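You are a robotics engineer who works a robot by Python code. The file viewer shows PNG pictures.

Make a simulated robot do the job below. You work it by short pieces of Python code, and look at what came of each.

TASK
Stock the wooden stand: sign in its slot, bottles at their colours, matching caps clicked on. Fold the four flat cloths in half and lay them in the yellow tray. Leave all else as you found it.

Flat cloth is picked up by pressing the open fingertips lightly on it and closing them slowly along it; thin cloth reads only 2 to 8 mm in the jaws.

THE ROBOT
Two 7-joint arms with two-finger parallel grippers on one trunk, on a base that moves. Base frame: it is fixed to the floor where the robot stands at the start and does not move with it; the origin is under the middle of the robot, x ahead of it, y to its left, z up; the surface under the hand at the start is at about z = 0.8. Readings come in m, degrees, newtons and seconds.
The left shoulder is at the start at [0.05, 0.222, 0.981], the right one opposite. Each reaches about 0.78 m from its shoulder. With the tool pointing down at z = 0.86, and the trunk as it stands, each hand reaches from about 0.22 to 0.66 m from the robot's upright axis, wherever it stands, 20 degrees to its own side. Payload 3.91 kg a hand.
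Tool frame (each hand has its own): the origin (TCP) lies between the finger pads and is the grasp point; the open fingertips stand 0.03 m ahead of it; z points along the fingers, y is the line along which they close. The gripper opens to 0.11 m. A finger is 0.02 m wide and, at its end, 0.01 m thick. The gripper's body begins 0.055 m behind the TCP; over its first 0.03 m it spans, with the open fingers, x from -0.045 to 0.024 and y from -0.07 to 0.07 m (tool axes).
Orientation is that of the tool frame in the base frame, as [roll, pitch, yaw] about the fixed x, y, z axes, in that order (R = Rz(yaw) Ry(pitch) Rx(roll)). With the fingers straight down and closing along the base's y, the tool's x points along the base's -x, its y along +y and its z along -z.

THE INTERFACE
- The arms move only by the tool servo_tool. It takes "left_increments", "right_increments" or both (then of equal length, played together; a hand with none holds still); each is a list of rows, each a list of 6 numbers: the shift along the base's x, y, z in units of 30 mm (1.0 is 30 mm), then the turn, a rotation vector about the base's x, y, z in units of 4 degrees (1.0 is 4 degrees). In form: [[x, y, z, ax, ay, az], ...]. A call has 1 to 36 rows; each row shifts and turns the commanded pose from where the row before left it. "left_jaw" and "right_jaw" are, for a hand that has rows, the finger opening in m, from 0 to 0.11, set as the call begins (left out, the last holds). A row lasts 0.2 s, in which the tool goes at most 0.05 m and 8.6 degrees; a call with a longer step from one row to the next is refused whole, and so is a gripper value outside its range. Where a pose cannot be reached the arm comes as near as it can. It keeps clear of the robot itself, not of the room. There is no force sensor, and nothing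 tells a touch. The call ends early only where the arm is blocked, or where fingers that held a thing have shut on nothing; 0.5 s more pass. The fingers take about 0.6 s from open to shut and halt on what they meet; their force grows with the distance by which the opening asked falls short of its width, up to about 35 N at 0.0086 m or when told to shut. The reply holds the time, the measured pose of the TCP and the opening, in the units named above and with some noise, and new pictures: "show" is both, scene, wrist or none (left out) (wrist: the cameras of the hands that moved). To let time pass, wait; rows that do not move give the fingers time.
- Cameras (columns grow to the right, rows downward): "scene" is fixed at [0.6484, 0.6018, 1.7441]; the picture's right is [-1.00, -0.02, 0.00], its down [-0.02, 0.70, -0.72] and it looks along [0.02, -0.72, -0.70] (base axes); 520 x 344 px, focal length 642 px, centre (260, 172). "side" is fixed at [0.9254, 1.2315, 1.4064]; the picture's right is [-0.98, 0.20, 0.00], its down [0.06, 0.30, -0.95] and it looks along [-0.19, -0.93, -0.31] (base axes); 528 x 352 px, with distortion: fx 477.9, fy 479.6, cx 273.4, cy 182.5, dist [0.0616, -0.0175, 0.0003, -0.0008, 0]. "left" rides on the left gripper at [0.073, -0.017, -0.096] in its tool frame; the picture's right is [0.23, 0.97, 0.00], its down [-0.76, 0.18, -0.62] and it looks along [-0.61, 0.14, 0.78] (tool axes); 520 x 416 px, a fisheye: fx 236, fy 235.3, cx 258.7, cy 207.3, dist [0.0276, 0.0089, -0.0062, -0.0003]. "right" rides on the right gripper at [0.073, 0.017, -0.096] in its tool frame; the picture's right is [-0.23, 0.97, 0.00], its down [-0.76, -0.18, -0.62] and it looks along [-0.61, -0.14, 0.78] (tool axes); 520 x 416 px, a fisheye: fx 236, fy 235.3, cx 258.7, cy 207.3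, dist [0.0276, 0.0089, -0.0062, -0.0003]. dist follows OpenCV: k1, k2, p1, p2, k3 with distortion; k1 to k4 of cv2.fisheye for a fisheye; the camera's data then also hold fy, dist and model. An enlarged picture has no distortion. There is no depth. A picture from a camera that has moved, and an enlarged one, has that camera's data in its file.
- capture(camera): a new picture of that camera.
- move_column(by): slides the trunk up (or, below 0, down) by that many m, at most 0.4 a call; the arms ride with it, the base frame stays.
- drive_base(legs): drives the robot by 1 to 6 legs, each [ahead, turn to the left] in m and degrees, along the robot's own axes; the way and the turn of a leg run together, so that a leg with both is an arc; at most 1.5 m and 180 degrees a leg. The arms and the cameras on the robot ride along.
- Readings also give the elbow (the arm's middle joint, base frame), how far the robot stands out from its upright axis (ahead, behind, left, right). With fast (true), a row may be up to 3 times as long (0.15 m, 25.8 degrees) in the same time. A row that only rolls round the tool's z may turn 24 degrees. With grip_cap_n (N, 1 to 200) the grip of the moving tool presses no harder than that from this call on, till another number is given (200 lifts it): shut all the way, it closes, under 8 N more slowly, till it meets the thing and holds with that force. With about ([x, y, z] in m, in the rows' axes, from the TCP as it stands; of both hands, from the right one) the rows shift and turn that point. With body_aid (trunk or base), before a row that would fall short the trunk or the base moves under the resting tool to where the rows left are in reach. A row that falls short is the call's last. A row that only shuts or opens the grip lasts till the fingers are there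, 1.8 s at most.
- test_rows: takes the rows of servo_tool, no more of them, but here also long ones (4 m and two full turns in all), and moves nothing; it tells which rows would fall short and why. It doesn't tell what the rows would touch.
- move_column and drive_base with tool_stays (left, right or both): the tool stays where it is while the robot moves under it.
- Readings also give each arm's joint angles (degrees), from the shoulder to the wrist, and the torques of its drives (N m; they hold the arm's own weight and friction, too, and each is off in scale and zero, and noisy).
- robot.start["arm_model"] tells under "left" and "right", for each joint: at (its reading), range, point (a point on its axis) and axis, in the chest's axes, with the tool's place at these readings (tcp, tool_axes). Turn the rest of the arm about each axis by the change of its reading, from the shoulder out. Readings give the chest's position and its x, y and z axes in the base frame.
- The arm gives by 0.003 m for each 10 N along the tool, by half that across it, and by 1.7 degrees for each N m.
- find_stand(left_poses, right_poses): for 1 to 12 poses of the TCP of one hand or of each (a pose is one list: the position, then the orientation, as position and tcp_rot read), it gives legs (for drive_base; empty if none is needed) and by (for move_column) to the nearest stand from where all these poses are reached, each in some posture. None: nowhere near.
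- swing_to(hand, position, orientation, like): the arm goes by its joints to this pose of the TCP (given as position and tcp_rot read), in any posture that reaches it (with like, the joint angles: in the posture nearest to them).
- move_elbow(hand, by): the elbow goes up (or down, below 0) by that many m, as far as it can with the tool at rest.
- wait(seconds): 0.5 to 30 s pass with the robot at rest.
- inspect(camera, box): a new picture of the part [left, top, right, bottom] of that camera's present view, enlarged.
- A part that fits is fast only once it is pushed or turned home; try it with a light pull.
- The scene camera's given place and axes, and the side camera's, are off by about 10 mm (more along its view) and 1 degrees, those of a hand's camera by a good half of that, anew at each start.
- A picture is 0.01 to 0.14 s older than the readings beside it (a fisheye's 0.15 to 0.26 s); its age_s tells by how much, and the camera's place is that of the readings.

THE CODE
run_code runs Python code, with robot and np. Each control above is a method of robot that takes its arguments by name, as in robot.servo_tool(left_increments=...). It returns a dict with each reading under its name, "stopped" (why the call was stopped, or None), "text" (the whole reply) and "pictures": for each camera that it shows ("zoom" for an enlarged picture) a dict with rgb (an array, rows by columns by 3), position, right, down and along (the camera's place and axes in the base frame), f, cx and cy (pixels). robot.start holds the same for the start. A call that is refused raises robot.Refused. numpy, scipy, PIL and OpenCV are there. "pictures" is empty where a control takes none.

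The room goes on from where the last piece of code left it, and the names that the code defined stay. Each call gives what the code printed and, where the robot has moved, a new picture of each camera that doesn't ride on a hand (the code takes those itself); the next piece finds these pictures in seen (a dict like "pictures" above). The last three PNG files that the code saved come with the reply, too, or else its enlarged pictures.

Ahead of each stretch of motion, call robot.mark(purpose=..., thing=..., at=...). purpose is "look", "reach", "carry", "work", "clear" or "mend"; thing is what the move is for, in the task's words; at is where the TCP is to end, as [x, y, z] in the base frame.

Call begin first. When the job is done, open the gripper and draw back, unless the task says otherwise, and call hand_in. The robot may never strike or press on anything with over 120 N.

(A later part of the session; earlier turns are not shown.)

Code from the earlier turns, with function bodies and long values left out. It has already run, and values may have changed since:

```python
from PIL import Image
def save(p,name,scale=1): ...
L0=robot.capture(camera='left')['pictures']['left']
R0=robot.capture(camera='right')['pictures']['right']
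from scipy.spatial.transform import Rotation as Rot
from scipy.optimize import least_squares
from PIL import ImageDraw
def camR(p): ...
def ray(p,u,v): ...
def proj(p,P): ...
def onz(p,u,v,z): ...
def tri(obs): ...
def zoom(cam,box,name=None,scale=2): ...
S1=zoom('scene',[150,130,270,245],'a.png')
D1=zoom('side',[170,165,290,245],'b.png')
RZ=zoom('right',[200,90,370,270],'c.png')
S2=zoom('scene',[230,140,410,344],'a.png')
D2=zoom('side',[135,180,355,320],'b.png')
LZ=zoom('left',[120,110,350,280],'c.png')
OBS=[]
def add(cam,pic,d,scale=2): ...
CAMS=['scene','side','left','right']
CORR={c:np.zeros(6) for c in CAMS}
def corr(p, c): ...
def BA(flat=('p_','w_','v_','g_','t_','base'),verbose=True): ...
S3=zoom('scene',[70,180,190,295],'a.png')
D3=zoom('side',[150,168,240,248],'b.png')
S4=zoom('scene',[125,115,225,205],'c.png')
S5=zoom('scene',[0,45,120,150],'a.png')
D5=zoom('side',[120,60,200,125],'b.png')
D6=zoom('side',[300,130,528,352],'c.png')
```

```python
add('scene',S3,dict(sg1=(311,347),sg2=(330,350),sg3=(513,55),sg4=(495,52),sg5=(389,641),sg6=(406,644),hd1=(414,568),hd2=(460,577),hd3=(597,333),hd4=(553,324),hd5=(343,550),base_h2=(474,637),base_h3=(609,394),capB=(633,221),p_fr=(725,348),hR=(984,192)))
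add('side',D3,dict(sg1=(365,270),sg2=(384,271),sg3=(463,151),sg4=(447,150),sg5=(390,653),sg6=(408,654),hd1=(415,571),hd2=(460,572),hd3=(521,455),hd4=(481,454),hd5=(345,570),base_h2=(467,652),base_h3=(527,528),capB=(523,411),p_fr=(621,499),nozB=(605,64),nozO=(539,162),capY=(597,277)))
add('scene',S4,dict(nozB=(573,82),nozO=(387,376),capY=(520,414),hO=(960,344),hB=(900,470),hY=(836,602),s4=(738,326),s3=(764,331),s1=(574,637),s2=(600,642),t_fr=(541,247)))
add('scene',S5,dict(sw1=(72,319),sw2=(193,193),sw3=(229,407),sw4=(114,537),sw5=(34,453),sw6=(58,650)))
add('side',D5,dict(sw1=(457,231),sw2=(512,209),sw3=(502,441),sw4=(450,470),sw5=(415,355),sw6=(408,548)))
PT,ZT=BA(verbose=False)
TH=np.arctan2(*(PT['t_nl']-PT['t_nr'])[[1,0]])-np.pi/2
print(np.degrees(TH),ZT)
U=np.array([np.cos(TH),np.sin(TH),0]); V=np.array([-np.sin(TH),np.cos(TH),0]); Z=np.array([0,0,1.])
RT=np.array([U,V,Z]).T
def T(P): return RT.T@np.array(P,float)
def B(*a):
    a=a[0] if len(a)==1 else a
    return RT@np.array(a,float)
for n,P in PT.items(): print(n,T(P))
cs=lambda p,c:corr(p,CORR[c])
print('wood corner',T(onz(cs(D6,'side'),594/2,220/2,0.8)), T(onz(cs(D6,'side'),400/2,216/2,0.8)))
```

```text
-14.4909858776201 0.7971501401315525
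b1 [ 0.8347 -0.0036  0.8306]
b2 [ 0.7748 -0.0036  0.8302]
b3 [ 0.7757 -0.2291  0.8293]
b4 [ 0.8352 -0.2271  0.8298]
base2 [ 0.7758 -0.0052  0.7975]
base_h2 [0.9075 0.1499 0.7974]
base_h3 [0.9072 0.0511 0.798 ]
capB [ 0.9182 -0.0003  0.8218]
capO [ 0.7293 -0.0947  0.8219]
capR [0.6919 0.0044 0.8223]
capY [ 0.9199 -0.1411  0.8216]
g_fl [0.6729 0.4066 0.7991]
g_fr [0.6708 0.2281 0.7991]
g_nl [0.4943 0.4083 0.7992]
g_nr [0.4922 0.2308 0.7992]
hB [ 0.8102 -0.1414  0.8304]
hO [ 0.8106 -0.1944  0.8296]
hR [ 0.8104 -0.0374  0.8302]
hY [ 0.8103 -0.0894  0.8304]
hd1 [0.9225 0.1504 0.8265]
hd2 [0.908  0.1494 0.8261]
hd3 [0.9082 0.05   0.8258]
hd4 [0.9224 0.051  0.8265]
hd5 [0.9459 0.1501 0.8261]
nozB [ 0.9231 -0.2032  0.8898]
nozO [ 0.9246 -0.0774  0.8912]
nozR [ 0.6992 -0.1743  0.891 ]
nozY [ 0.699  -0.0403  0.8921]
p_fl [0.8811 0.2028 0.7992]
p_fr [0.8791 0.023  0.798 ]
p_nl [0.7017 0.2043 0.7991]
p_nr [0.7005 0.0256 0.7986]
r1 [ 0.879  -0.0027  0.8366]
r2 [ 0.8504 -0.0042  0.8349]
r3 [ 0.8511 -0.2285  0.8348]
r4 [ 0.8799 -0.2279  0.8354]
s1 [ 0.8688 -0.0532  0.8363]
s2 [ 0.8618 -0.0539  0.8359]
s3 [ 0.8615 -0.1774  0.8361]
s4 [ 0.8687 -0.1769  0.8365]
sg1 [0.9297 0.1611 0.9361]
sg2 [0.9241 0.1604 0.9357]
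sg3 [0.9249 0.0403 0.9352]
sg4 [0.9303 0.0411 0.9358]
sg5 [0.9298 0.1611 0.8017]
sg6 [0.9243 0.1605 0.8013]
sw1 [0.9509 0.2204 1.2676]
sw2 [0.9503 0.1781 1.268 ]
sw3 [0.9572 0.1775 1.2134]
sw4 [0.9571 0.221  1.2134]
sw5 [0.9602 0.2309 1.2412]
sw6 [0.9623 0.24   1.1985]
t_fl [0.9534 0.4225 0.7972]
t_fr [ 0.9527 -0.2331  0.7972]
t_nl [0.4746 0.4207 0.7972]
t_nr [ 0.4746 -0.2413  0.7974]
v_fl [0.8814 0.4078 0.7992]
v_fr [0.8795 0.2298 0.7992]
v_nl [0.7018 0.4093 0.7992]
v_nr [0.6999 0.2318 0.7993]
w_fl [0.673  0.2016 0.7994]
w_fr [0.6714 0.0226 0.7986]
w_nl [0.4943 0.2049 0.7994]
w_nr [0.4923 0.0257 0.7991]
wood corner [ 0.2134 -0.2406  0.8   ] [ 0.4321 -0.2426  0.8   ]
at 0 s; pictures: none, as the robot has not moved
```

```python
def toolR(r,h): return Rot.from_euler('xyz',r[h+'_tcp_rot'],degrees=True).as_matrix()
st=robot.start
Rl=toolR(st,'left'); pl=np.array(st['left_position'])
def ray_tool(p,u,v,R,pp):
    o,d=ray(p,u,v); return R.T@(o-pp),R.T@d
for nm,(u,v) in dict(railL_front=(175,457),railR_front=(815,546),railL_mid=(117,555),railR_mid=(858,642),railL_back=(125,572),bodyL=(105,590),bodyR=(862,655),bodyR2=(900,780),bodyL2=(55,700),tipL=(335,288),tipL2=(333,345),tipR=(683,366),tipR2=(663,403),carL=(103,515)).items():
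    o,d=ray_tool(L0,u/2,v/2,Rl,pl)
    print(nm,'z=-.055',o+d*(-0.055-o[2])/d[2],' x=.024',o+d*(0.024-o[0])/d[0],' z=.03',o+d*(0.03-o[2])/d[2])
G1=zoom('scene',[400,90,520,300],'a.png')
G2=zoom('side',[315,40,425,180],'b.png')
G3=zoom('scene',[390,0,520,140],'c.png')
```

```text
railL_front z=-.055 [ 0.0218 -0.0569 -0.055 ]  x=.024 [ 0.024  -0.0551 -0.0568]  z=.03 [-0.0832 -0.138   0.03  ]
railR_front z=-.055 [ 0.0235  0.0477 -0.055 ]  x=.024 [ 0.024   0.0471 -0.0554]  z=.03 [-0.0778  0.1834  0.03  ]
railL_mid z=-.055 [-0.017  -0.0861 -0.055 ]  x=.024 [ 0.024  -0.0547 -0.0738]  z=.03 [-0.2024 -0.2279  0.03  ]
railR_mid z=-.055 [-0.0203  0.107  -0.055 ]  x=.024 [ 0.024   0.0474 -0.0746]  z=.03 [-0.2126  0.3655  0.03  ]
railL_back z=-.055 [-0.0247 -0.0874 -0.055 ]  x=.024 [ 0.024  -0.0524 -0.0756]  z=.03 [-0.226  -0.2319  0.03  ]
bodyL z=-.055 [-0.0416 -0.1027 -0.055 ]  x=.024 [ 0.024  -0.0538 -0.0786]  z=.03 [-0.2779 -0.279   0.03  ]
bodyR z=-.055 [-0.0315  0.1215 -0.055 ]  x=.024 [ 0.024   0.0471 -0.0769]  z=.03 [-0.247   0.4099  0.03  ]
bodyR2 z=-.055 [ 1.5107 -1.9141 -0.055 ]  x=.024 [ 0.024   0.0461 -0.0974]  z=.03 [ 4.4925 -5.8456  0.03  ]
bodyL2 z=-.055 [-0.5381 -0.4722 -0.055 ]  x=.024 [ 0.024  -0.0537 -0.0927]  z=.03 [-1.8038 -1.4145  0.03  ]
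tipL z=-.055 [ 0.052 -0.031 -0.055]  x=.024 [ 0.024  -0.0491  0.0011]  z=.03 [ 0.0096 -0.0585  0.03  ]
tipL2 z=-.055 [ 0.0454 -0.031  -0.055 ]  x=.024 [ 0.024  -0.0416 -0.0226]  z=.03 [-0.0106 -0.0587  0.03  ]
tipR z=-.055 [ 0.0511  0.0055 -0.055 ]  x=.024 [ 0.024   0.035  -0.0028]  z=.03 [0.007  0.0536 0.03  ]
tipR2 z=-.055 [ 0.046   0.0053 -0.055 ]  x=.024 [ 0.024   0.0245 -0.0209]  z=.03 [-0.0089  0.0531  0.03  ]
carL z=-.055 [-0.0015 -0.0824 -0.055 ]  x=.024 [ 0.024  -0.0601 -0.0691]  z=.03 [-0.1546 -0.2165  0.03  ]
at 0 s; pictures: a.png, b.png, c.png
```

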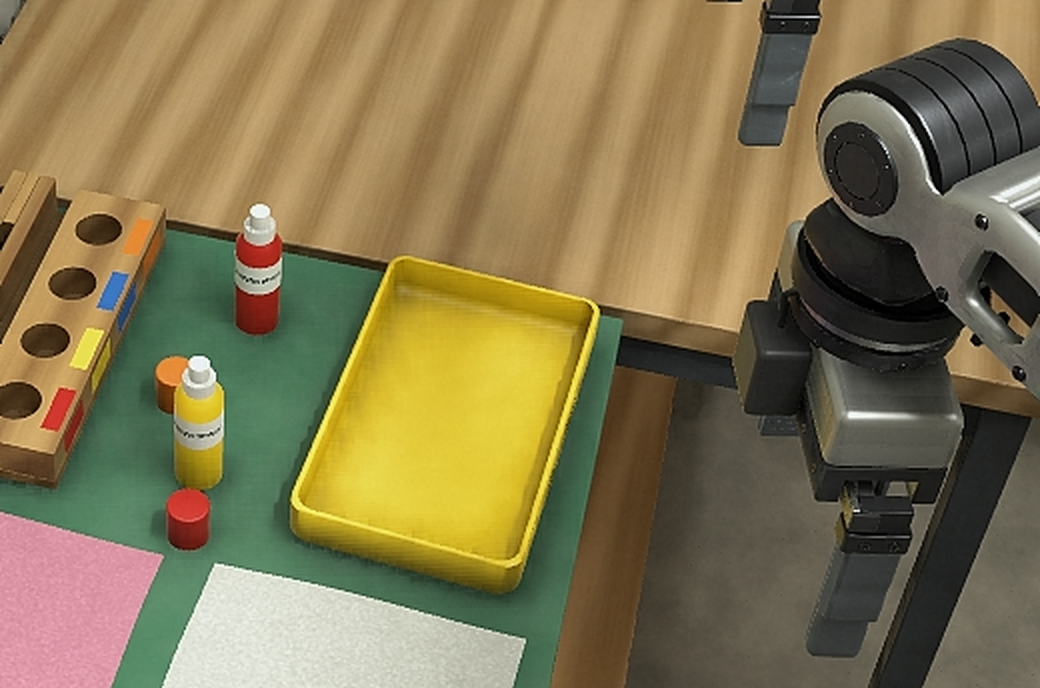

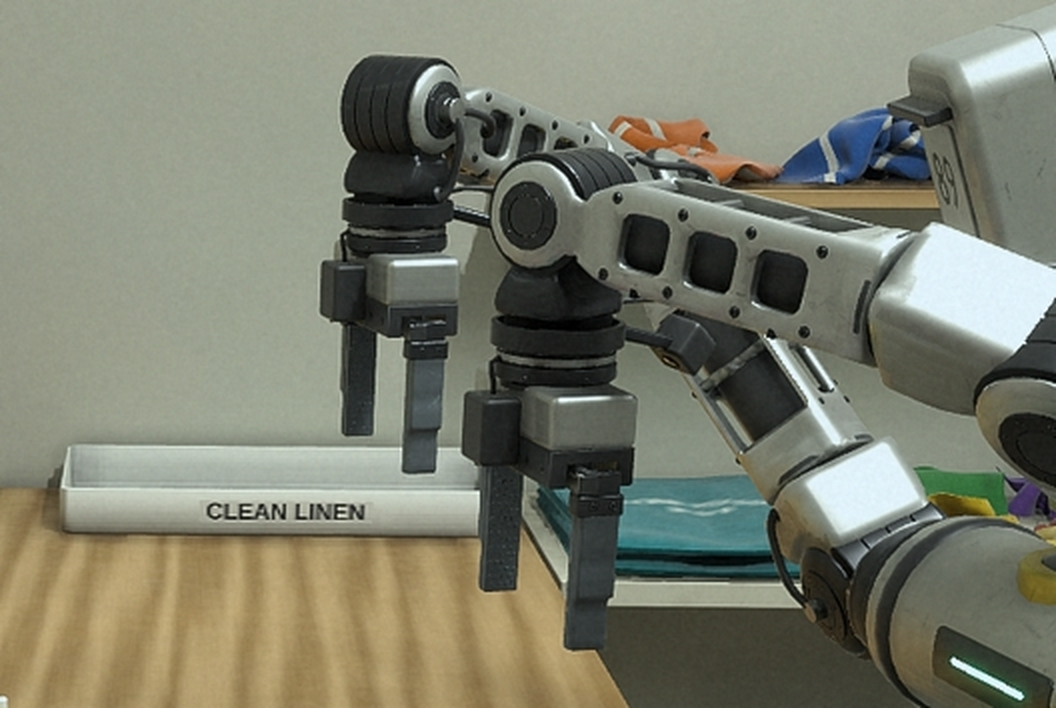

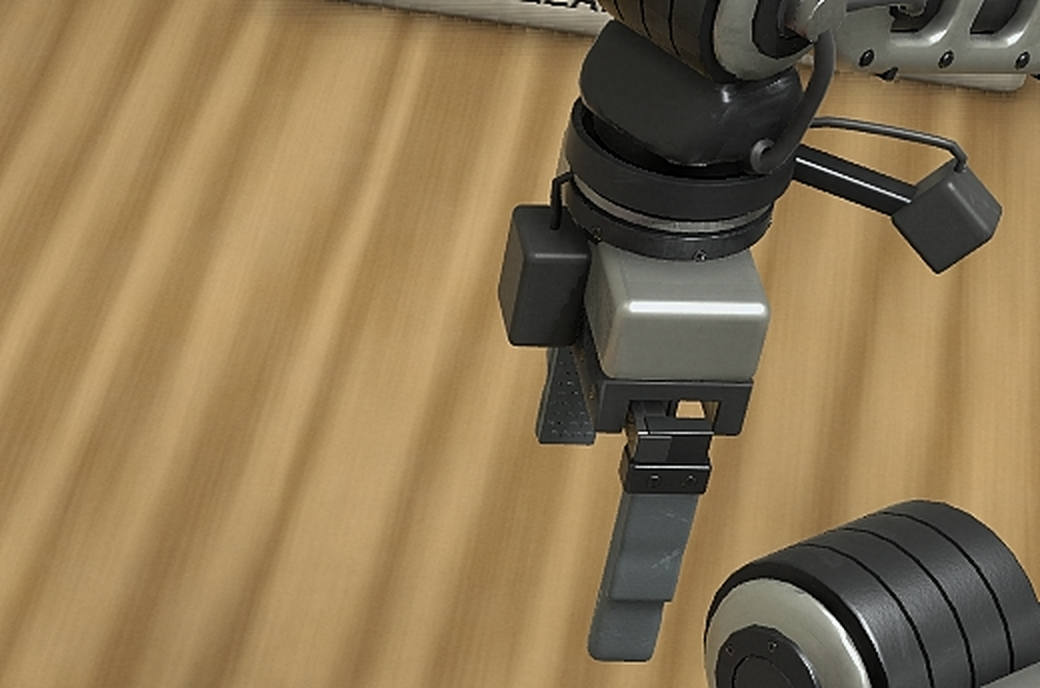

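```python
def onT(p,u,v,axis,val):
    o,d=ray(p,u,v); o=T(o); d=T(d); return o+d*(val-o[axis])/d[axis]
print('plate left back edge',onT(cs(D5,'side'),359/2,350/2,1,0.2405), 'front',onT(cs(D5,'side'),396/2,350/2,1,0.2405))
print('plate right top back',onT(cs(S5,'scene'),143/2,58/2,1,0.158),onT(cs(S5,'scene'),179/2,70/2,1,0.158))
SD=robot.capture(camera='side')['pictures']['side']
D7=zoom('side',[370,100,528,352])
im=Image.fromarray(D7['rgb']).resize((D7['rgb'].shape[1]*3,D7['rgb'].shape[0]*3),Image.LANCZOS); dr=ImageDraw.Draw(im)
p=cs(D7,'side')
for z in np.arange(0.3,1.11,0.1):
    pts=[tuple(proj(p,[x,0,z])*3) for x in np.arange(-0.1,0.31,0.05)]
    dr.line(pts,fill=(255,0,0)); dr.text(pts[-1],'%.1f'%z,fill=(255,255,0))
for x in np.arange(-0.1,0.31,0.1):
    pts=[tuple(proj(p,[x,0,z])*3) for z in np.arange(0.3,1.11,0.1)]
    dr.line(pts,fill=(0,255,255)); dr.text(pts[-2],'x%.1f'%x,fill=(255,255,0))
im.save('a.png')
for h in ('left','right'):
    print(robot.find_stand(**{h+'_poses':[list(B(0.915,0.10,0.936))+[180,0,180-14.5+90],list(B(0.865,-0.115,0.94))+[180,0,180-14.5+90]]})['text'])
```

```text
plate left back edge [0.9698 0.2405 1.2435] front [0.9613 0.2405 1.2436]
plate right top back [0.9693 0.158  1.2828] [0.9617 0.158  1.2815]
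legs: [[0.225, 0.0], [0.0, -90.0]]
by: 0.1
legs: [[0.0, 14.0], [0.3092, 0.0], [0.0, 16.0]]
by: 0.1
at 0 s; pictures: scene, side, a.png
```

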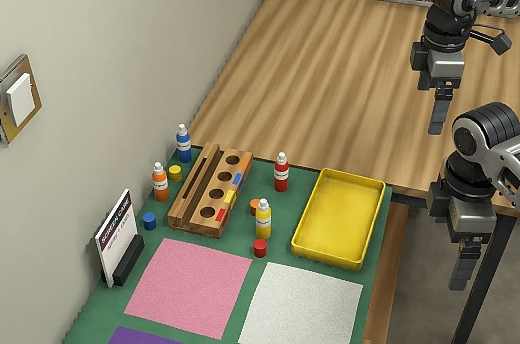

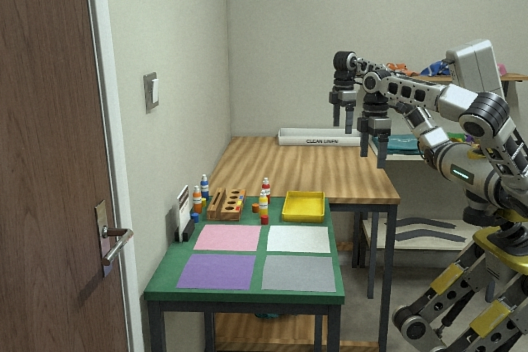

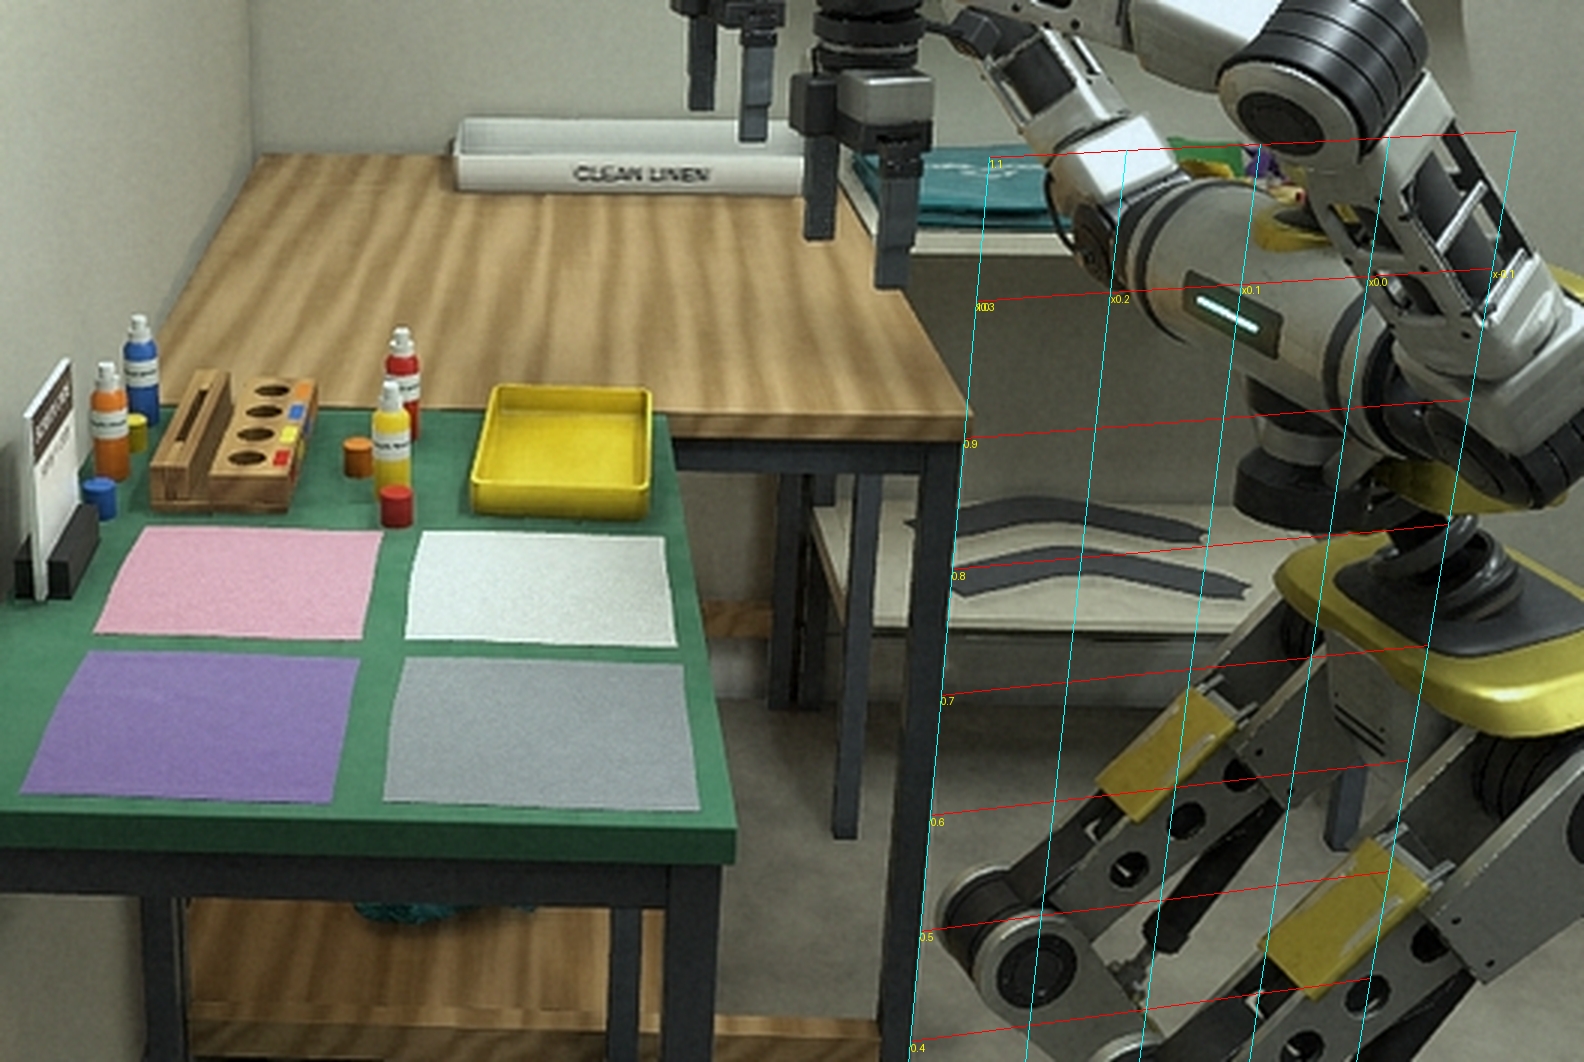

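```python
A1=zoom('left',[200,0,400,120],'a.png',1.5)
A2=zoom('right',[170,0,400,120],'b.png',1.5)
for nm,p,c,(u,v),z in [('Lwheel',L0,'left',(625,25),0.1),('Lwheel out',L0,'left',(662,20),0.1),('Lwheel in',L0,'left',(590,20),0.1),('Rwheel',R0,'right',(587,5),0.1),('Rwheel a',R0,'right',(560,3),0.1),('Rwheel b',R0,'right',(615,3),0.1),
   ('legL foot',L0,'left',(596,214),0),('legR foot',L0,'left',(368,106),0),('legR foot',R0,'right',(497,139),0),('legL foot',R0,'right',(741,163),0),('wood foot',R0,'right',(480,38),0.15),('wood shelf',R0,'right',(478,100),0.15)]:
    P=onz(cs(p,c),u/2,v/2,z); print(nm,P,T(P))
```

```text
Lwheel [0.1225 0.182  0.1   ] [0.073  0.2068 0.1   ]
Lwheel out [0.0843 0.2523 0.1   ] [0.0185 0.2653 0.1   ]
Lwheel in [0.1347 0.1108 0.1   ] [0.1027 0.141  0.1   ]
Rwheel [ 0.1536 -0.0744  0.1   ] [ 0.1673 -0.0336  0.1   ]
Rwheel a [ 0.1397 -0.1283  0.1   ] [ 0.1673 -0.0892  0.1   ]
Rwheel b [ 0.1574 -0.0157  0.1   ] [0.1563 0.0242 0.1   ]
legL foot [0.5688 0.2646 0.    ] [0.4845 0.3985 0.    ]
legR foot [ 0.4175 -0.3287  0.    ] [ 0.4864 -0.2138  0.    ]
legR foot [ 0.4159 -0.3324  0.    ] [ 0.4858 -0.2177  0.    ]
legL foot [0.5727 0.266  0.    ] [0.4879 0.4008 0.    ]
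wood foot [ 0.1857 -0.3037  0.15  ] [ 0.2558 -0.2476  0.15  ]
wood shelf [ 0.3127 -0.3399  0.15  ] [ 0.3878 -0.2509  0.15  ]
at 0 s; pictures: a.png, b.png
```

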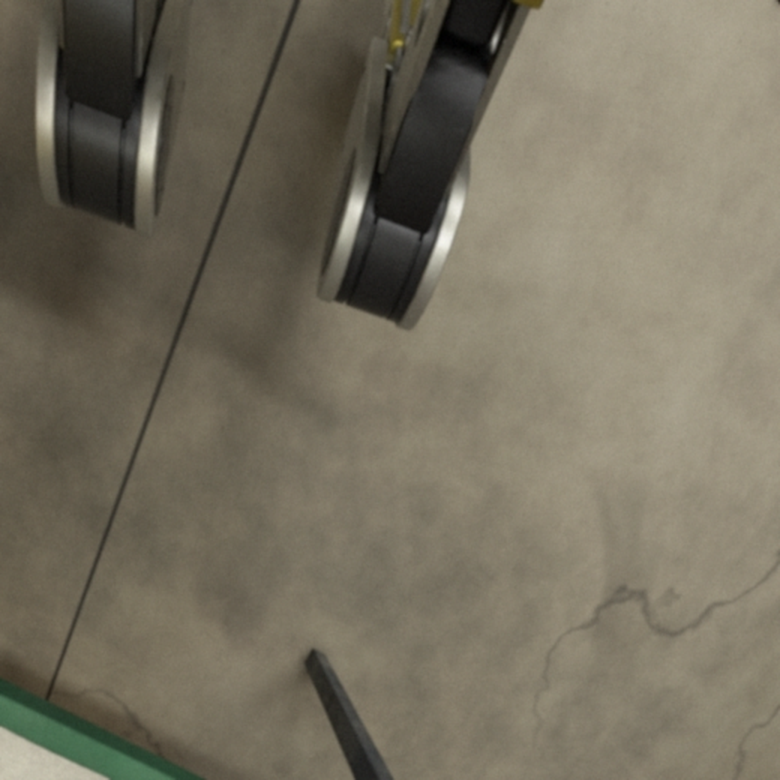

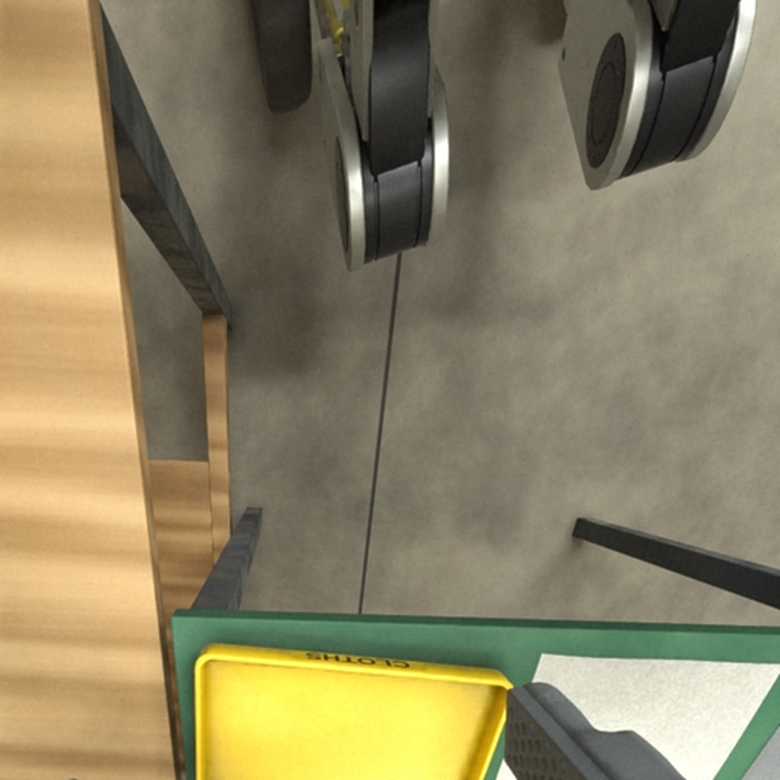

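```python
P=onz(cs(A2,'right'),285/1.5,105/1.5,0.1); print('wheel',P)
AM=robot.start['arm_model']
def fk(h,q,full=False):
    m=AM[h]; R=np.eye(3); t=np.zeros(3); pts=[]; axs=[]
    for i in range(7):
        a=np.array(m['axis'][i]); a=a/np.linalg.norm(a); p=np.array(m['point'][i])
        pts.append(R@p+t); axs.append(R@a)
        th=np.radians(q[i]-m['at'][i]); K=np.array([[0,-a[2],a[1]],[a[2],0,-a[0]],[-a[1],a[0],0]])
        Ri=np.eye(3)+np.sin(th)*K+(1-np.cos(th))*K@K
        t=R@(p-Ri@p)+t; R=R@Ri
    pos=R@np.array(m['tcp'])+t; Rt=R@np.array(m['tool_axes']).T
    return (pos,Rt,np.array(pts),np.array(axs)) if full else (pos,Rt)
def ik(h,pos,Rt,q0,it=80):
    rg=np.array(AM[h]['range']); q=np.array(q0,float); mid=rg.mean(1); half=(rg[:,1]-rg[:,0])/2
    for k in range(it):
        p,R,pts,axs=fk(h,q,True)
        e=np.r_[pos-p,0.2*Rot.from_matrix(Rt@R.T).as_rotvec()]
        J=np.r_[np.cross(axs,p-pts).T,0.2*axs.T]
        Jp=J.T@np.linalg.inv(J@J.T+1e-4*np.eye(6))
        s=(q-mid)/half; g=-0.15*np.sign(s)*np.abs(s)**7*(k<it-15)
        dq=np.degrees(Jp@e+(np.eye(7)-Jp@J)@g); dq*=min(1,15/max(1e-9,np.abs(dq).max()))
        q=np.clip(q+dq,rg[:,0]+1,rg[:,1]-1)
        if np.linalg.norm(e)<1e-4 and np.abs(dq).max()<0.05: break
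    p,R,pts,axs=fk(h,q,True)
    return q,np.linalg.norm(np.r_[pos-p,0.2*Rot.from_matrix(Rt@R.T).as_rotvec()]),pts
RD=np.diag([-1.,1,-1])
def rv(ax,deg): return Rot.from_rotvec(np.array(ax,float)*np.radians(deg)).as_matrix()
def ori(yaw=0,fwd=0,side=0):
    # in table axes. fwd: fingers point toward the wall; side: fingers point toward +v
    return rv([0,1,0],-fwd)@rv([1,0,0],side)@rv([0,0,1],yaw)@RD
def chk(stand,h,P,R,q0=None):
    u0,v0,hd,col=stand; Rb=rv([0,0,1],hd); c=np.array([u0,v0,0.9806+col])
    q,e,pts=ik(h,Rb.T@(np.array(P)-c),Rb.T@R,AM[h]['at'] if q0 is None else q0)
    return q,e,pts@Rb.T+c
poses=[('capY','right',(0.912,-0.141,0.835),ori(0,15)),('botB','right',(0.918,-0.203,0.885),ori(0,10)),('botBup','right',(0.90,-0.203,1.04),ori(0,10)),('capB','right',(0.91,0,0.835),ori(0,15)),
('botY','right',(0.695,-0.04,0.885),ori(0,10)),
('signL-','left',(0.913,0.12,0.935),ori(-90,6,-25)),('slotL-','left',(0.865,-0.095,0.99),ori(-90,0,-25)),
('signL+','left',(0.913,0.12,0.935),ori(90,6,-25)),('slotL+','left',(0.865,-0.095,0.99),ori(90,0,-25)),
('signR+','right',(0.913,0.08,0.935),ori(90,6,25)),('slotR+','right',(0.865,-0.135,0.99),ori(90,0,25)),
('holeYL','left',(0.80,-0.089,0.93),ori(0,20)),
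('purpR','right',(0.79,0.25,0.827),ori(90)),('purpL','left',(0.79,0.39,0.827),ori(-90)),('greyR','right',(0.583,0.25,0.827),ori(90)),('greyL','left',(0.583,0.39,0.827),ori(-90)),
('trayL','left',(0.56,-0.05,0.85),ori(-90)),('trayR','right',(0.56,-0.19,0.85),ori(90))]
for stand in [(0.33,0.085,0,0.1),(0.35,0.085,0,0.15)]:
    print(stand)
    for n,h,P,R in poses:
        q,e,pts=chk(stand,h,P,R); print('  %-8s e=%.3f'%(n,e),np.round(q),'elbow',np.round(pts[3],2))
```

```text
wheel [ 0.0064 -0.1807  0.1   ]
(0.33, 0.085, 0, 0.1)
  capY     e=0.071 [ -65.  146.   42.   77.  -72.   47. -140.] elbow [ 0.62 -0.29  1.17]
  botB     e=0.025 [ -65.  146.   43.   68.  -61.   59. -157.] elbow [ 0.62 -0.29  1.17]
  botBup   e=0.000 [ -56.  144.   57.   66.  -65.   82. -157.] elbow [ 0.59 -0.3   1.21]
  capB     e=0.186 [ -65.  146.   54.   80.  -82.   53. -119.] elbow [ 0.62 -0.29  1.18]
  botY     e=0.001 [-58. 146.  54. 127. -89.  61. -93.] elbow [ 0.6  -0.29  1.2 ]
  signL-   e=0.204 [  83.   17.  -71.   61.  -89.   80. -171.] elbow [0.67 0.37 1.05]
  slotL-   e=0.202 [  96.  -22.  -71.   19.  -85.   83. -171.] elbow [0.65 0.18 1.11]
  signL+   e=0.000 [  98.   18. -100.   60.  -64.   67.  -53.] elbow [0.67 0.38 1.12]
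  slotL+   e=0.044 [100. -22. -93.  15. -62.  80. -49.] elbow [0.64 0.18 1.13]
  signR+   e=0.318 [ -65.  146.   92.   75.  -63.   65. -171.] elbow [ 0.61 -0.29  1.19]
  slotR+   e=0.283 [ -65.  129.   99.   78.  -58.   88. -171.] elbow [ 0.56 -0.36  1.17]
  holeYL   e=0.000 [  99.  -20.  -97.   57.  -97.   82. -101.] elbow [0.65 0.19 1.12]
  purpR    e=0.386 [ -65.  146.   69.   89.  -76.   62. -171.] elbow [ 0.62 -0.29  1.18]
  purpL    e=0.212 [  93.   57. -105.   96.  -90.   77. -171.] elbow [0.56 0.55 1.08]
  greyR    e=0.336 [ -65.  146.   73.  120.  -90.   62. -141.] elbow [ 0.62 -0.29  1.18]
  greyL    e=0.159 [  94.   90. -112.  142. -104.   79. -171.] elbow [0.4  0.6  1.07]
  trayL    e=0.000 [  92.  -14.  -99.  101.  -90.   80. -155.] elbow [0.66 0.22 1.09]
  trayR    e=0.142 [ -19.  130.   -7.  143.  -94.   42. -171.] elbow [ 0.46 -0.37  1.25]
(0.35, 0.085, 0, 0.15)
  capY     e=0.093 [ -65.  146.   36.   82.  -75.   39. -134.] elbow [ 0.64 -0.29  1.22]
  botB     e=0.032 [ -65.  146.   35.   74.  -60.   49. -154.] elbow [ 0.64 -0.29  1.22]
  botBup   e=0.000 [ -55.  140.   50.   78.  -65.   73. -152.] elbow [ 0.6  -0.32  1.26]
  capB     e=0.202 [ -65.  146.   49.   85.  -88.   47. -112.] elbow [ 0.64 -0.29  1.23]
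  botY     e=0.011 [ -65.  146.   51.  130. -101.   58.  -84.] elbow [ 0.64 -0.29  1.23]
  signL-   e=0.193 [  79.   21.  -76.   69.  -90.   74. -171.] elbow [0.68 0.39 1.08]
  slotL-   e=0.159 [  88.  -16.  -75.   39.  -89.   78. -171.] elbow [0.68 0.21 1.13]
  signL+   e=0.000 [  93.   21. -101.   68.  -69.   61.  -49.] elbow [0.68 0.4  1.14]
  slotL+   e=0.000 [ 96. -16. -95.  38. -66.  70. -39.] elbow [0.68 0.21 1.16]
  signR+   e=0.310 [ -65.  146.   85.   82.  -65.   56. -171.] elbow [ 0.63 -0.29  1.24]
  slotR+   e=0.288 [ -65.  125.   91.   85.  -56.   79. -171.] elbow [ 0.57 -0.37  1.21]
  holeYL   e=0.000 [  93.  -19.  -98.   63. -104.   81.  -95.] elbow [0.67 0.19 1.14]
  purpR    e=0.392 [ -65.  146.   64.   94.  -82.   56. -171.] elbow [ 0.64 -0.29  1.23]
  purpL    e=0.202 [  94.   57. -117.   98.  -91.   66. -171.] elbow [0.58 0.55 1.13]
  greyR    e=0.368 [ -65.  146.   69.  124. -100.   60. -130.] elbow [ 0.64 -0.29  1.23]
  greyL    e=0.147 [  84.   89. -116.  142. -116.   71. -171.] elbow [0.42 0.6  1.12]
  trayL    e=0.000 [  84.  -16. -104.  101.  -98.   80. -151.] elbow [0.68 0.21 1.1 ]
  trayR    e=0.063 [ -39.  146.   -8.  143. -129.   26. -167.] elbow [ 0.57 -0.31  1.31]
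at 0 s; pictures: none, as the robot has not moved
```

```python
rng=np.random.default_rng(0)
def allsol(stand,h,P,R,n=24):
    rg=np.array(AM[h]['range']); out=[]
    for i in range(n):
        q,e,pts=chk(stand,h,P,R,rng.uniform(rg[:,0],rg[:,1]))
        if e<1e-3: out.append((q,pts))
    return out
stand=(0.35,0.085,0,0.1)
for n,h,P,R in [poses[0],poses[3],poses[9],poses[12]]:
    print(n)
    for q,pts in allsol(stand,h,P,R,30)[:10]: print('   ',np.round(q),np.round(pts[3],2))
```

```text
capY
    [  75.   40.  -79.   82. -111.   78. -138.] [ 0.63 -0.32  1.02]
    [  82.   41.  -90.   82. -106.   73. -136.] [ 0.64 -0.32  1.05]
    [  43.  -10.   13.   82.  -16. -108.  -12.] [ 0.62 -0.09  0.88]
    [  93.   40. -106.   82.  -97.   65. -134.] [ 0.64 -0.31  1.09]
    [  44.   16.  -19.   82.   23. -106.   16.] [ 0.62 -0.21  0.89]
    [  86.   41.  -95.   82. -103.   71. -136.] [ 0.64 -0.32  1.06]
capB
    [ 74.  20. -77.  76.  61. -85.  54.] [ 0.68 -0.22  1.01]
    [  91.   20. -103.   76.   80.  -70.   60.] [ 0.69 -0.22  1.08]
    [ 88.  21. -99.  76.  78. -72.  59.] [ 0.69 -0.22  1.07]
    [  79.   21.  -86.   76. -112.   80. -123.] [ 0.68 -0.23  1.03]
    [ 85.  21. -94.  76.  74. -75.  58.] [ 0.68 -0.23  1.05]
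    [  91.   20. -104.   76.  -99.   69. -120.] [ 0.69 -0.22  1.08]
    [  50.    4.  -34.   76.   23. -104.   33.] [ 0.64 -0.15  0.9 ]
    [  49.    2.  -30.   76.   18. -105.   30.] [ 0.64 -0.14  0.9 ]
    [ 88.  21. -99.  76.  77. -72.  59.] [ 0.69 -0.22  1.07]
    [  85.   21.  -95.   76. -106.   75. -122.] [ 0.68 -0.23  1.06]
signR+
    [ 79.  14. -65.  65.  84. -83. -44.] [ 0.69 -0.19  1.04]
    [ 100.   16. -104.   65.  -63.   63.  132.] [ 0.69 -0.2   1.13]
    [ 105.   15. -111.   65.  -55.   59.  130.] [ 0.69 -0.19  1.15]
    [ 81.  15. -69.  65.  87. -81. -43.] [ 0.69 -0.19  1.04]
    [ 75.  11. -56.  65.  76. -88. -45.] [ 0.69 -0.18  1.01]
    [ 71.   8. -47.  65.  68. -94. -46.] [ 0.68 -0.16  1.  ]
    [ 93.  17. -91.  65. -75.  69. 135.] [ 0.69 -0.2   1.1 ]
    [ 82.  15. -70.  65. -92.  80. 137.] [ 0.69 -0.2   1.05]
    [ 86.  16. -77.  65.  94. -76. -43.] [ 0.69 -0.2   1.07]
    [ 97.  16. -97.  65. -69.  66. 134.] [ 0.69 -0.2   1.11]
purpR
    [  78.  -22.  -84.   47. -105.   89.  158.] [ 0.66 -0.01  1.02]
    [ 82. -21. -92.  47.  83. -86. -21.] [ 0.67 -0.01  1.04]
    [  87.  -22. -102.   47.  -85.   80.  159.] [ 0.67 -0.01  1.06]
    [ 78. -21. -85.  47.  76. -89. -22.] [ 0.66 -0.01  1.03]
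    [ 82. -21. -93.  47.  84. -85. -21.] [ 0.67 -0.01  1.04]
    [ 80. -21. -89.  47.  80. -87. -22.] [ 0.67 -0.01  1.04]
    [ 77. -22. -83.  47.  73. -90. -22.] [ 0.66 -0.01  1.02]
    [ 80. -21. -88.  47.  80. -87. -22.] [ 0.67 -0.01  1.03]
at 0 s; pictures: none, as the robot has not moved
```

```python
import time
SEED={'RA':[88,25,-100,80,-100,72,-125],'RB':[88,25,-100,80,80,-72,55],'RA2':[88,15,-100,80,-90,72,140],'LA':[95,10,-100,70,-80,72,-100],'LA2':[95,10,-100,70,-80,72,135],'LB':[95,10,-100,70,95,-72,-40]}
def marg(h,q):
    rg=np.array(AM[h]['range']); m=np.minimum(q-rg[:,0],rg[:,1]-q); return m.min(),m.argmin()+1
cl=[]
for nm,(uc,vc) in dict(w=(0.583,0.113),g=(0.583,0.319),p=(0.79,0.114),v=(0.79,0.319),tn=(0.52,-0.12),tf=(0.61,-0.12)).items():
    cl.append((nm+'L','left',(uc,vc+0.07,0.83),ori(-90),'LA2')); cl.append((nm+'R','right',(uc,vc-0.07,0.83),ori(90),'RB'))
t0=time.time()
for stand in [(0.35,0.085,0,0.1),(0.30,0.085,0,0.1),(0.27,0.085,0,0.05),(0.30,0.085,20,0.1),(0.30,0.085,-20,0.1),(0.30,0.085,0,0.2)]:
    print(stand)
    for n,h,P,R,s in cl:
        q,e,pts=chk(stand,h,P,R,SEED[s]); print('  %-4s e=%.3f'%(n,e),np.round(q),'elbow',np.round(pts[3],2),np.round(marg(h,q)))
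print(time.time()-t0)
```

```text
(0.35, 0.085, 0, 0.1)
  wL   e=0.057 [  39.   28.  -61.  142. -121.  114.  171.] elbow [0.58 0.43 0.88] [1. 6.]
  wR   e=0.000 [  90.   20. -105.  134.   80.  -79.   25.] elbow [ 0.69 -0.22  1.08] [10.  4.]
  gL   e=0.021 [  77.   94.  -95.  143. -105.   79.  144.] elbow [0.4  0.61 1.08] [1. 4.]
  gR   e=0.000 [ 84. -19. -98.  93.  84. -85.  22.] elbow [ 0.67 -0.02  1.05] [4. 2.]
  pL   e=0.000 [  90.   30. -101.   98.  -92.   79.  158.] elbow [0.67 0.44 1.07] [14.  7.]
  pR   e=0.000 [  89.   20. -100.   92.   88.  -80.  -17.] elbow [ 0.69 -0.22  1.07] [35.  6.]
  vL   e=0.000 [ 87.  61. -97. 101. -94.  81. 130.] elbow [0.56 0.56 1.07] [34.  6.]
  vR   e=0.000 [ 83. -21. -93.  48.  86. -85. -21.] elbow [ 0.67 -0.01  1.05] [2. 2.]
  tnL  e=0.157 [ 82. -19. -98. 107. -98.  86. 171.] elbow [0.67 0.19 1.04] [1. 7.]
  tnR  e=0.128 [ 69. 104. -95. 143.  67. -77. -30.] elbow [ 0.35 -0.43  1.1 ] [1. 4.]
  tfL  e=0.067 [ 135.  -22. -128.   98.  -34.   36.  171.] elbow [0.6  0.18 1.26] [1. 2.]
  tfR  e=0.000 [ 78.  83. -94. 143.  76. -82. -29.] elbow [ 0.46 -0.43  1.07] [1. 4.]
(0.3, 0.085, 0, 0.1)
  wL   e=0.020 [  45.   30.  -60.  133. -118.  114.  171.] elbow [0.54 0.44 0.9 ] [1. 6.]
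  wR   e=0.000 [  91.   23. -104.  126.   82.  -79.   14.] elbow [ 0.63 -0.24  1.08] [18.  4.]
  gL   e=0.000 [  80.   85.  -94.  137. -101.   81.  142.] elbow [0.39 0.6  1.07] [7. 4.]
  gR   e=0.000 [ 85. -16. -97.  86.  86. -84.  13.] elbow [ 0.63 -0.03  1.05] [7. 2.]
  pL   e=0.000 [  90.   25. -101.   84.  -89.   79.  149.] elbow [0.63 0.42 1.08] [23.  7.]
  pR   e=0.000 [ 88.  16. -98.  78.  89. -81. -27.] elbow [ 0.64 -0.2   1.07] [34.  6.]
  vL   e=0.000 [ 87.  53. -98.  87. -91.  80. 124.] elbow [0.54 0.53 1.07] [35.  6.]
  vR   e=0.090 [ 82. -22. -89.  22.  83. -85. -37.] elbow [ 0.62 -0.01  1.04] [1. 2.]
  tnL  e=0.097 [ 144.  -22. -124.  104.  -27.   30.  171.] elbow [0.52 0.18 1.29] [1. 2.]
  tnR  e=0.052 [ 74.  90. -93. 143.  73. -81. -27.] elbow [ 0.37 -0.43  1.07] [1. 4.]
  tfL  e=0.030 [ 124.  -22. -129.   89.  -44.   45.  171.] elbow [0.58 0.18 1.22] [1. 2.]
  tfR  e=0.000 [ 81.  76. -95. 133.  79. -82. -32.] elbow [ 0.44 -0.42  1.06] [11.  4.]
(0.27, 0.085, 0, 0.05)
  wL   e=0.015 [ 129.   22. -133.  128.  -71.   50.  171.] elbow [0.55 0.41 1.2 ] [1. 7.]
  wR   e=0.000 [ 97.  24. -99. 122.  92. -82.   7.] elbow [ 0.6  -0.24  1.06] [22.  4.]
  gL   e=0.000 [ 93.  81. -96. 132. -91.  88. 141.] elbow [0.38 0.6  1.03] [12.  4.]
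  gR   e=0.000 [ 93. -16. -95.  82.  94. -85.   8.] elbow [ 0.6  -0.04  1.04] [7. 2.]
  pL   e=0.000 [  98.   22. -105.   76.  -80.   80.  143.] elbow [0.6  0.4  1.06] [29.  7.]
  pR   e=0.000 [ 93.  13. -96.  70.  94. -85. -34.] elbow [ 0.61 -0.18  1.04] [30.  6.]
  vL   e=0.000 [  95.   48. -100.   79.  -85.   84.  120.] elbow [0.53 0.52 1.05] [31.  6.]
  vR   e=0.160 [ 88. -22. -87.   6.  86. -89. -47.] elbow [ 0.59 -0.01  1.02] [1. 2.]
  tnL  e=0.041 [ 142.  -22. -122.  100.  -30.   41.  171.] elbow [0.49 0.18 1.24] [1. 2.]
  tnR  e=0.022 [ 89.  86. -92. 143.  87. -88. -29.] elbow [ 0.36 -0.43  1.03] [1. 4.]
  tfL  e=0.000 [ 125.  -21. -125.   85.  -42.   54.  168.] elbow [0.55 0.18 1.18] [2. 2.]
  tfR  e=0.000 [ 93.  72. -96. 128.  89. -87. -35.] elbow [ 0.43 -0.41  1.03] [16.  4.]
(0.3, 0.085, 20, 0.1)
  wL   e=0.003 [  81.   15.  -94.  116. -101.   88.  171.] elbow [0.52 0.46 1.03] [1. 7.]
  wR   e=0.000 [  87.   46. -103.  142.   76.  -82.   28.] elbow [ 0.7  -0.22  1.06] [2. 4.]
  gL   e=0.000 [ 87.  52. -99. 120. -97.  81. 138.] elbow [0.38 0.59 1.07] [24.  4.]
  gR   e=0.000 [  89.    4. -100.  103.   86.  -80.   29.] elbow [ 0.7  -0.01  1.07] [27.  2.]
  pL   e=0.000 [ 87.  -7. -99.  55. -88.  81. 132.] elbow [0.56 0.36 1.06] [16.  2.]
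  pR   e=0.000 [ 87.  47. -97. 102.  86. -81. -15.] elbow [ 0.7  -0.23  1.07] [34.  6.]
  vL   e=0.000 [ 88.  18. -99.  59. -87.  81. 112.] elbow [0.52 0.48 1.07] [34.  6.]
  vR   e=0.000 [ 86.   8. -97.  65.  90. -82. -12.] elbow [ 0.71 -0.03  1.06] [31.  2.]
  tnL  e=0.062 [  42.  -22.  -82.   91. -136.  114.  171.] elbow [0.49 0.25 0.88] [1. 2.]
  tnR  e=0.151 [ 56. 138. -96. 143.  68. -58. -40.] elbow [ 0.34 -0.37  1.19] [1. 4.]
  tfL  e=0.077 [  71.  -22.  -89.   73. -109.   96.  171.] elbow [0.55 0.28 0.99] [1. 2.]
  tfR  e=0.016 [ 70. 112. -92. 143.  77. -72. -35.] elbow [ 0.44 -0.4   1.11] [1. 4.]
(0.3, 0.085, -20, 0.1)
  wL   e=0.040 [  19.   45.  -35.  143. -122.  114.  171.] elbow [0.57 0.44 0.88] [1. 4.]
  wR   e=0.000 [  90.    3. -102.  110.   86.  -79.   -2.] elbow [ 0.55 -0.24  1.08] [26.  2.]
  gL   e=0.029 [  74.  123.  -98.  143. -104.   71.  135.] elbow [0.38 0.57 1.12] [1. 4.]
  gR   e=0.117 [ 73. -22. -92.  74.  75. -93.  -2.] elbow [ 0.56 -0.11  1.  ] [1. 2.]
  pL   e=0.000 [ 86.  58. -96. 106. -95.  81. 159.] elbow [0.67 0.44 1.07] [13.  7.]
  pR   e=0.000 [ 84. -17. -93.  46.  87. -85. -47.] elbow [ 0.57 -0.14  1.05] [6. 2.]
  vL   e=0.000 [ 82.  88. -94. 105. -93.  79. 127.] elbow [0.55 0.54 1.08] [36.  6.]
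  vR   e=0.277 [ 80. -22. -90.  24.  81. -87. -39.] elbow [ 0.56 -0.11  1.04] [1. 2.]
  tnL  e=0.135 [  48.    0.  -72.  116. -126.  114.  171.] elbow [0.63 0.18 0.89] [1. 6.]
  tnR  e=0.000 [ 85.  57. -99. 135.  78. -82. -31.] elbow [ 0.36 -0.43  1.06] [9. 4.]
  tfL  e=0.003 [ 137.  -22. -146.  107.  -19.   27.  166.] elbow [0.57 0.09 1.27] [1. 2.]
  tfR  e=0.000 [ 87.  44. -99. 115.  84. -81. -38.] elbow [ 0.42 -0.4   1.07] [29.  4.]
(0.3, 0.085, 0, 0.2)
  wL   e=0.000 [  32.   33.  -65.  124. -136.  104.  165.] elbow [0.49 0.45 0.96] [7. 7.]
  wR   e=0.000 [  70.   24. -104.  118.   63.  -80.    9.] elbow [ 0.61 -0.24  1.08] [26.  4.]
  gL   e=0.000 [  57.   78.  -91.  128. -118.   68.  145.] elbow [0.42 0.59 1.14] [16.  4.]
  gR   e=0.000 [ 64. -16. -98.  79.  65. -85.   7.] elbow [ 0.6  -0.04  1.05] [7. 2.]
  pL   e=0.000 [  74.   23.  -96.   77. -102.   75.  146.] elbow [0.62 0.4  1.1 ] [26.  7.]
  pR   e=0.000 [ 73.  13. -95.  70.  77. -76. -31.] elbow [ 0.63 -0.19  1.09] [36.  2.]
  vL   e=0.000 [ 73.  49. -95.  80. -98.  71. 123.] elbow [0.55 0.52 1.12] [44.  6.]
  vR   e=0.188 [ 70. -22. -88.   3.  75. -75. -49.] elbow [ 0.6  -0.01  1.09] [1. 2.]
  tnL  e=0.000 [  24.  -14.  -73.   94. -159.  113.  171.] elbow [0.47 0.22 0.92] [1. 7.]
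  tnR  e=0.000 [ 52.  80. -96. 140.  51. -69. -23.] elbow [ 0.4  -0.43  1.14] [4. 4.]
  tfL  e=0.000 [  44.  -11.  -75.   81. -140.  102.  171.] elbow [0.55 0.23 0.98] [1. 7.]
  tfR  e=0.000 [ 63.  70. -95. 124.  64. -71. -31.] elbow [ 0.46 -0.41  1.12] [20.  4.]
1.6207802295684814
at 0 s; pictures: none, as the robot has not moved
```

```python
F1=zoom('right',[80,150,220,290],'a.png')
F2=zoom('right',[330,115,470,255],'b.png')
Rfull=robot.capture(camera='right')['pictures']['right']
Lfull=robot.capture(camera='left')['pictures']['left']
im=Image.new('RGB',(1560,900))
im.paste(Image.fromarray(Rfull['rgb'][200:350]).resize((1560,450),Image.LANCZOS),(0,0))
im.paste(Image.fromarray(Lfull['rgb'][200:350]).resize((1560,450),Image.LANCZOS),(0,450)); im.save('c.png')
```

```text
at 0 s; pictures: a.png, b.png, c.png
```

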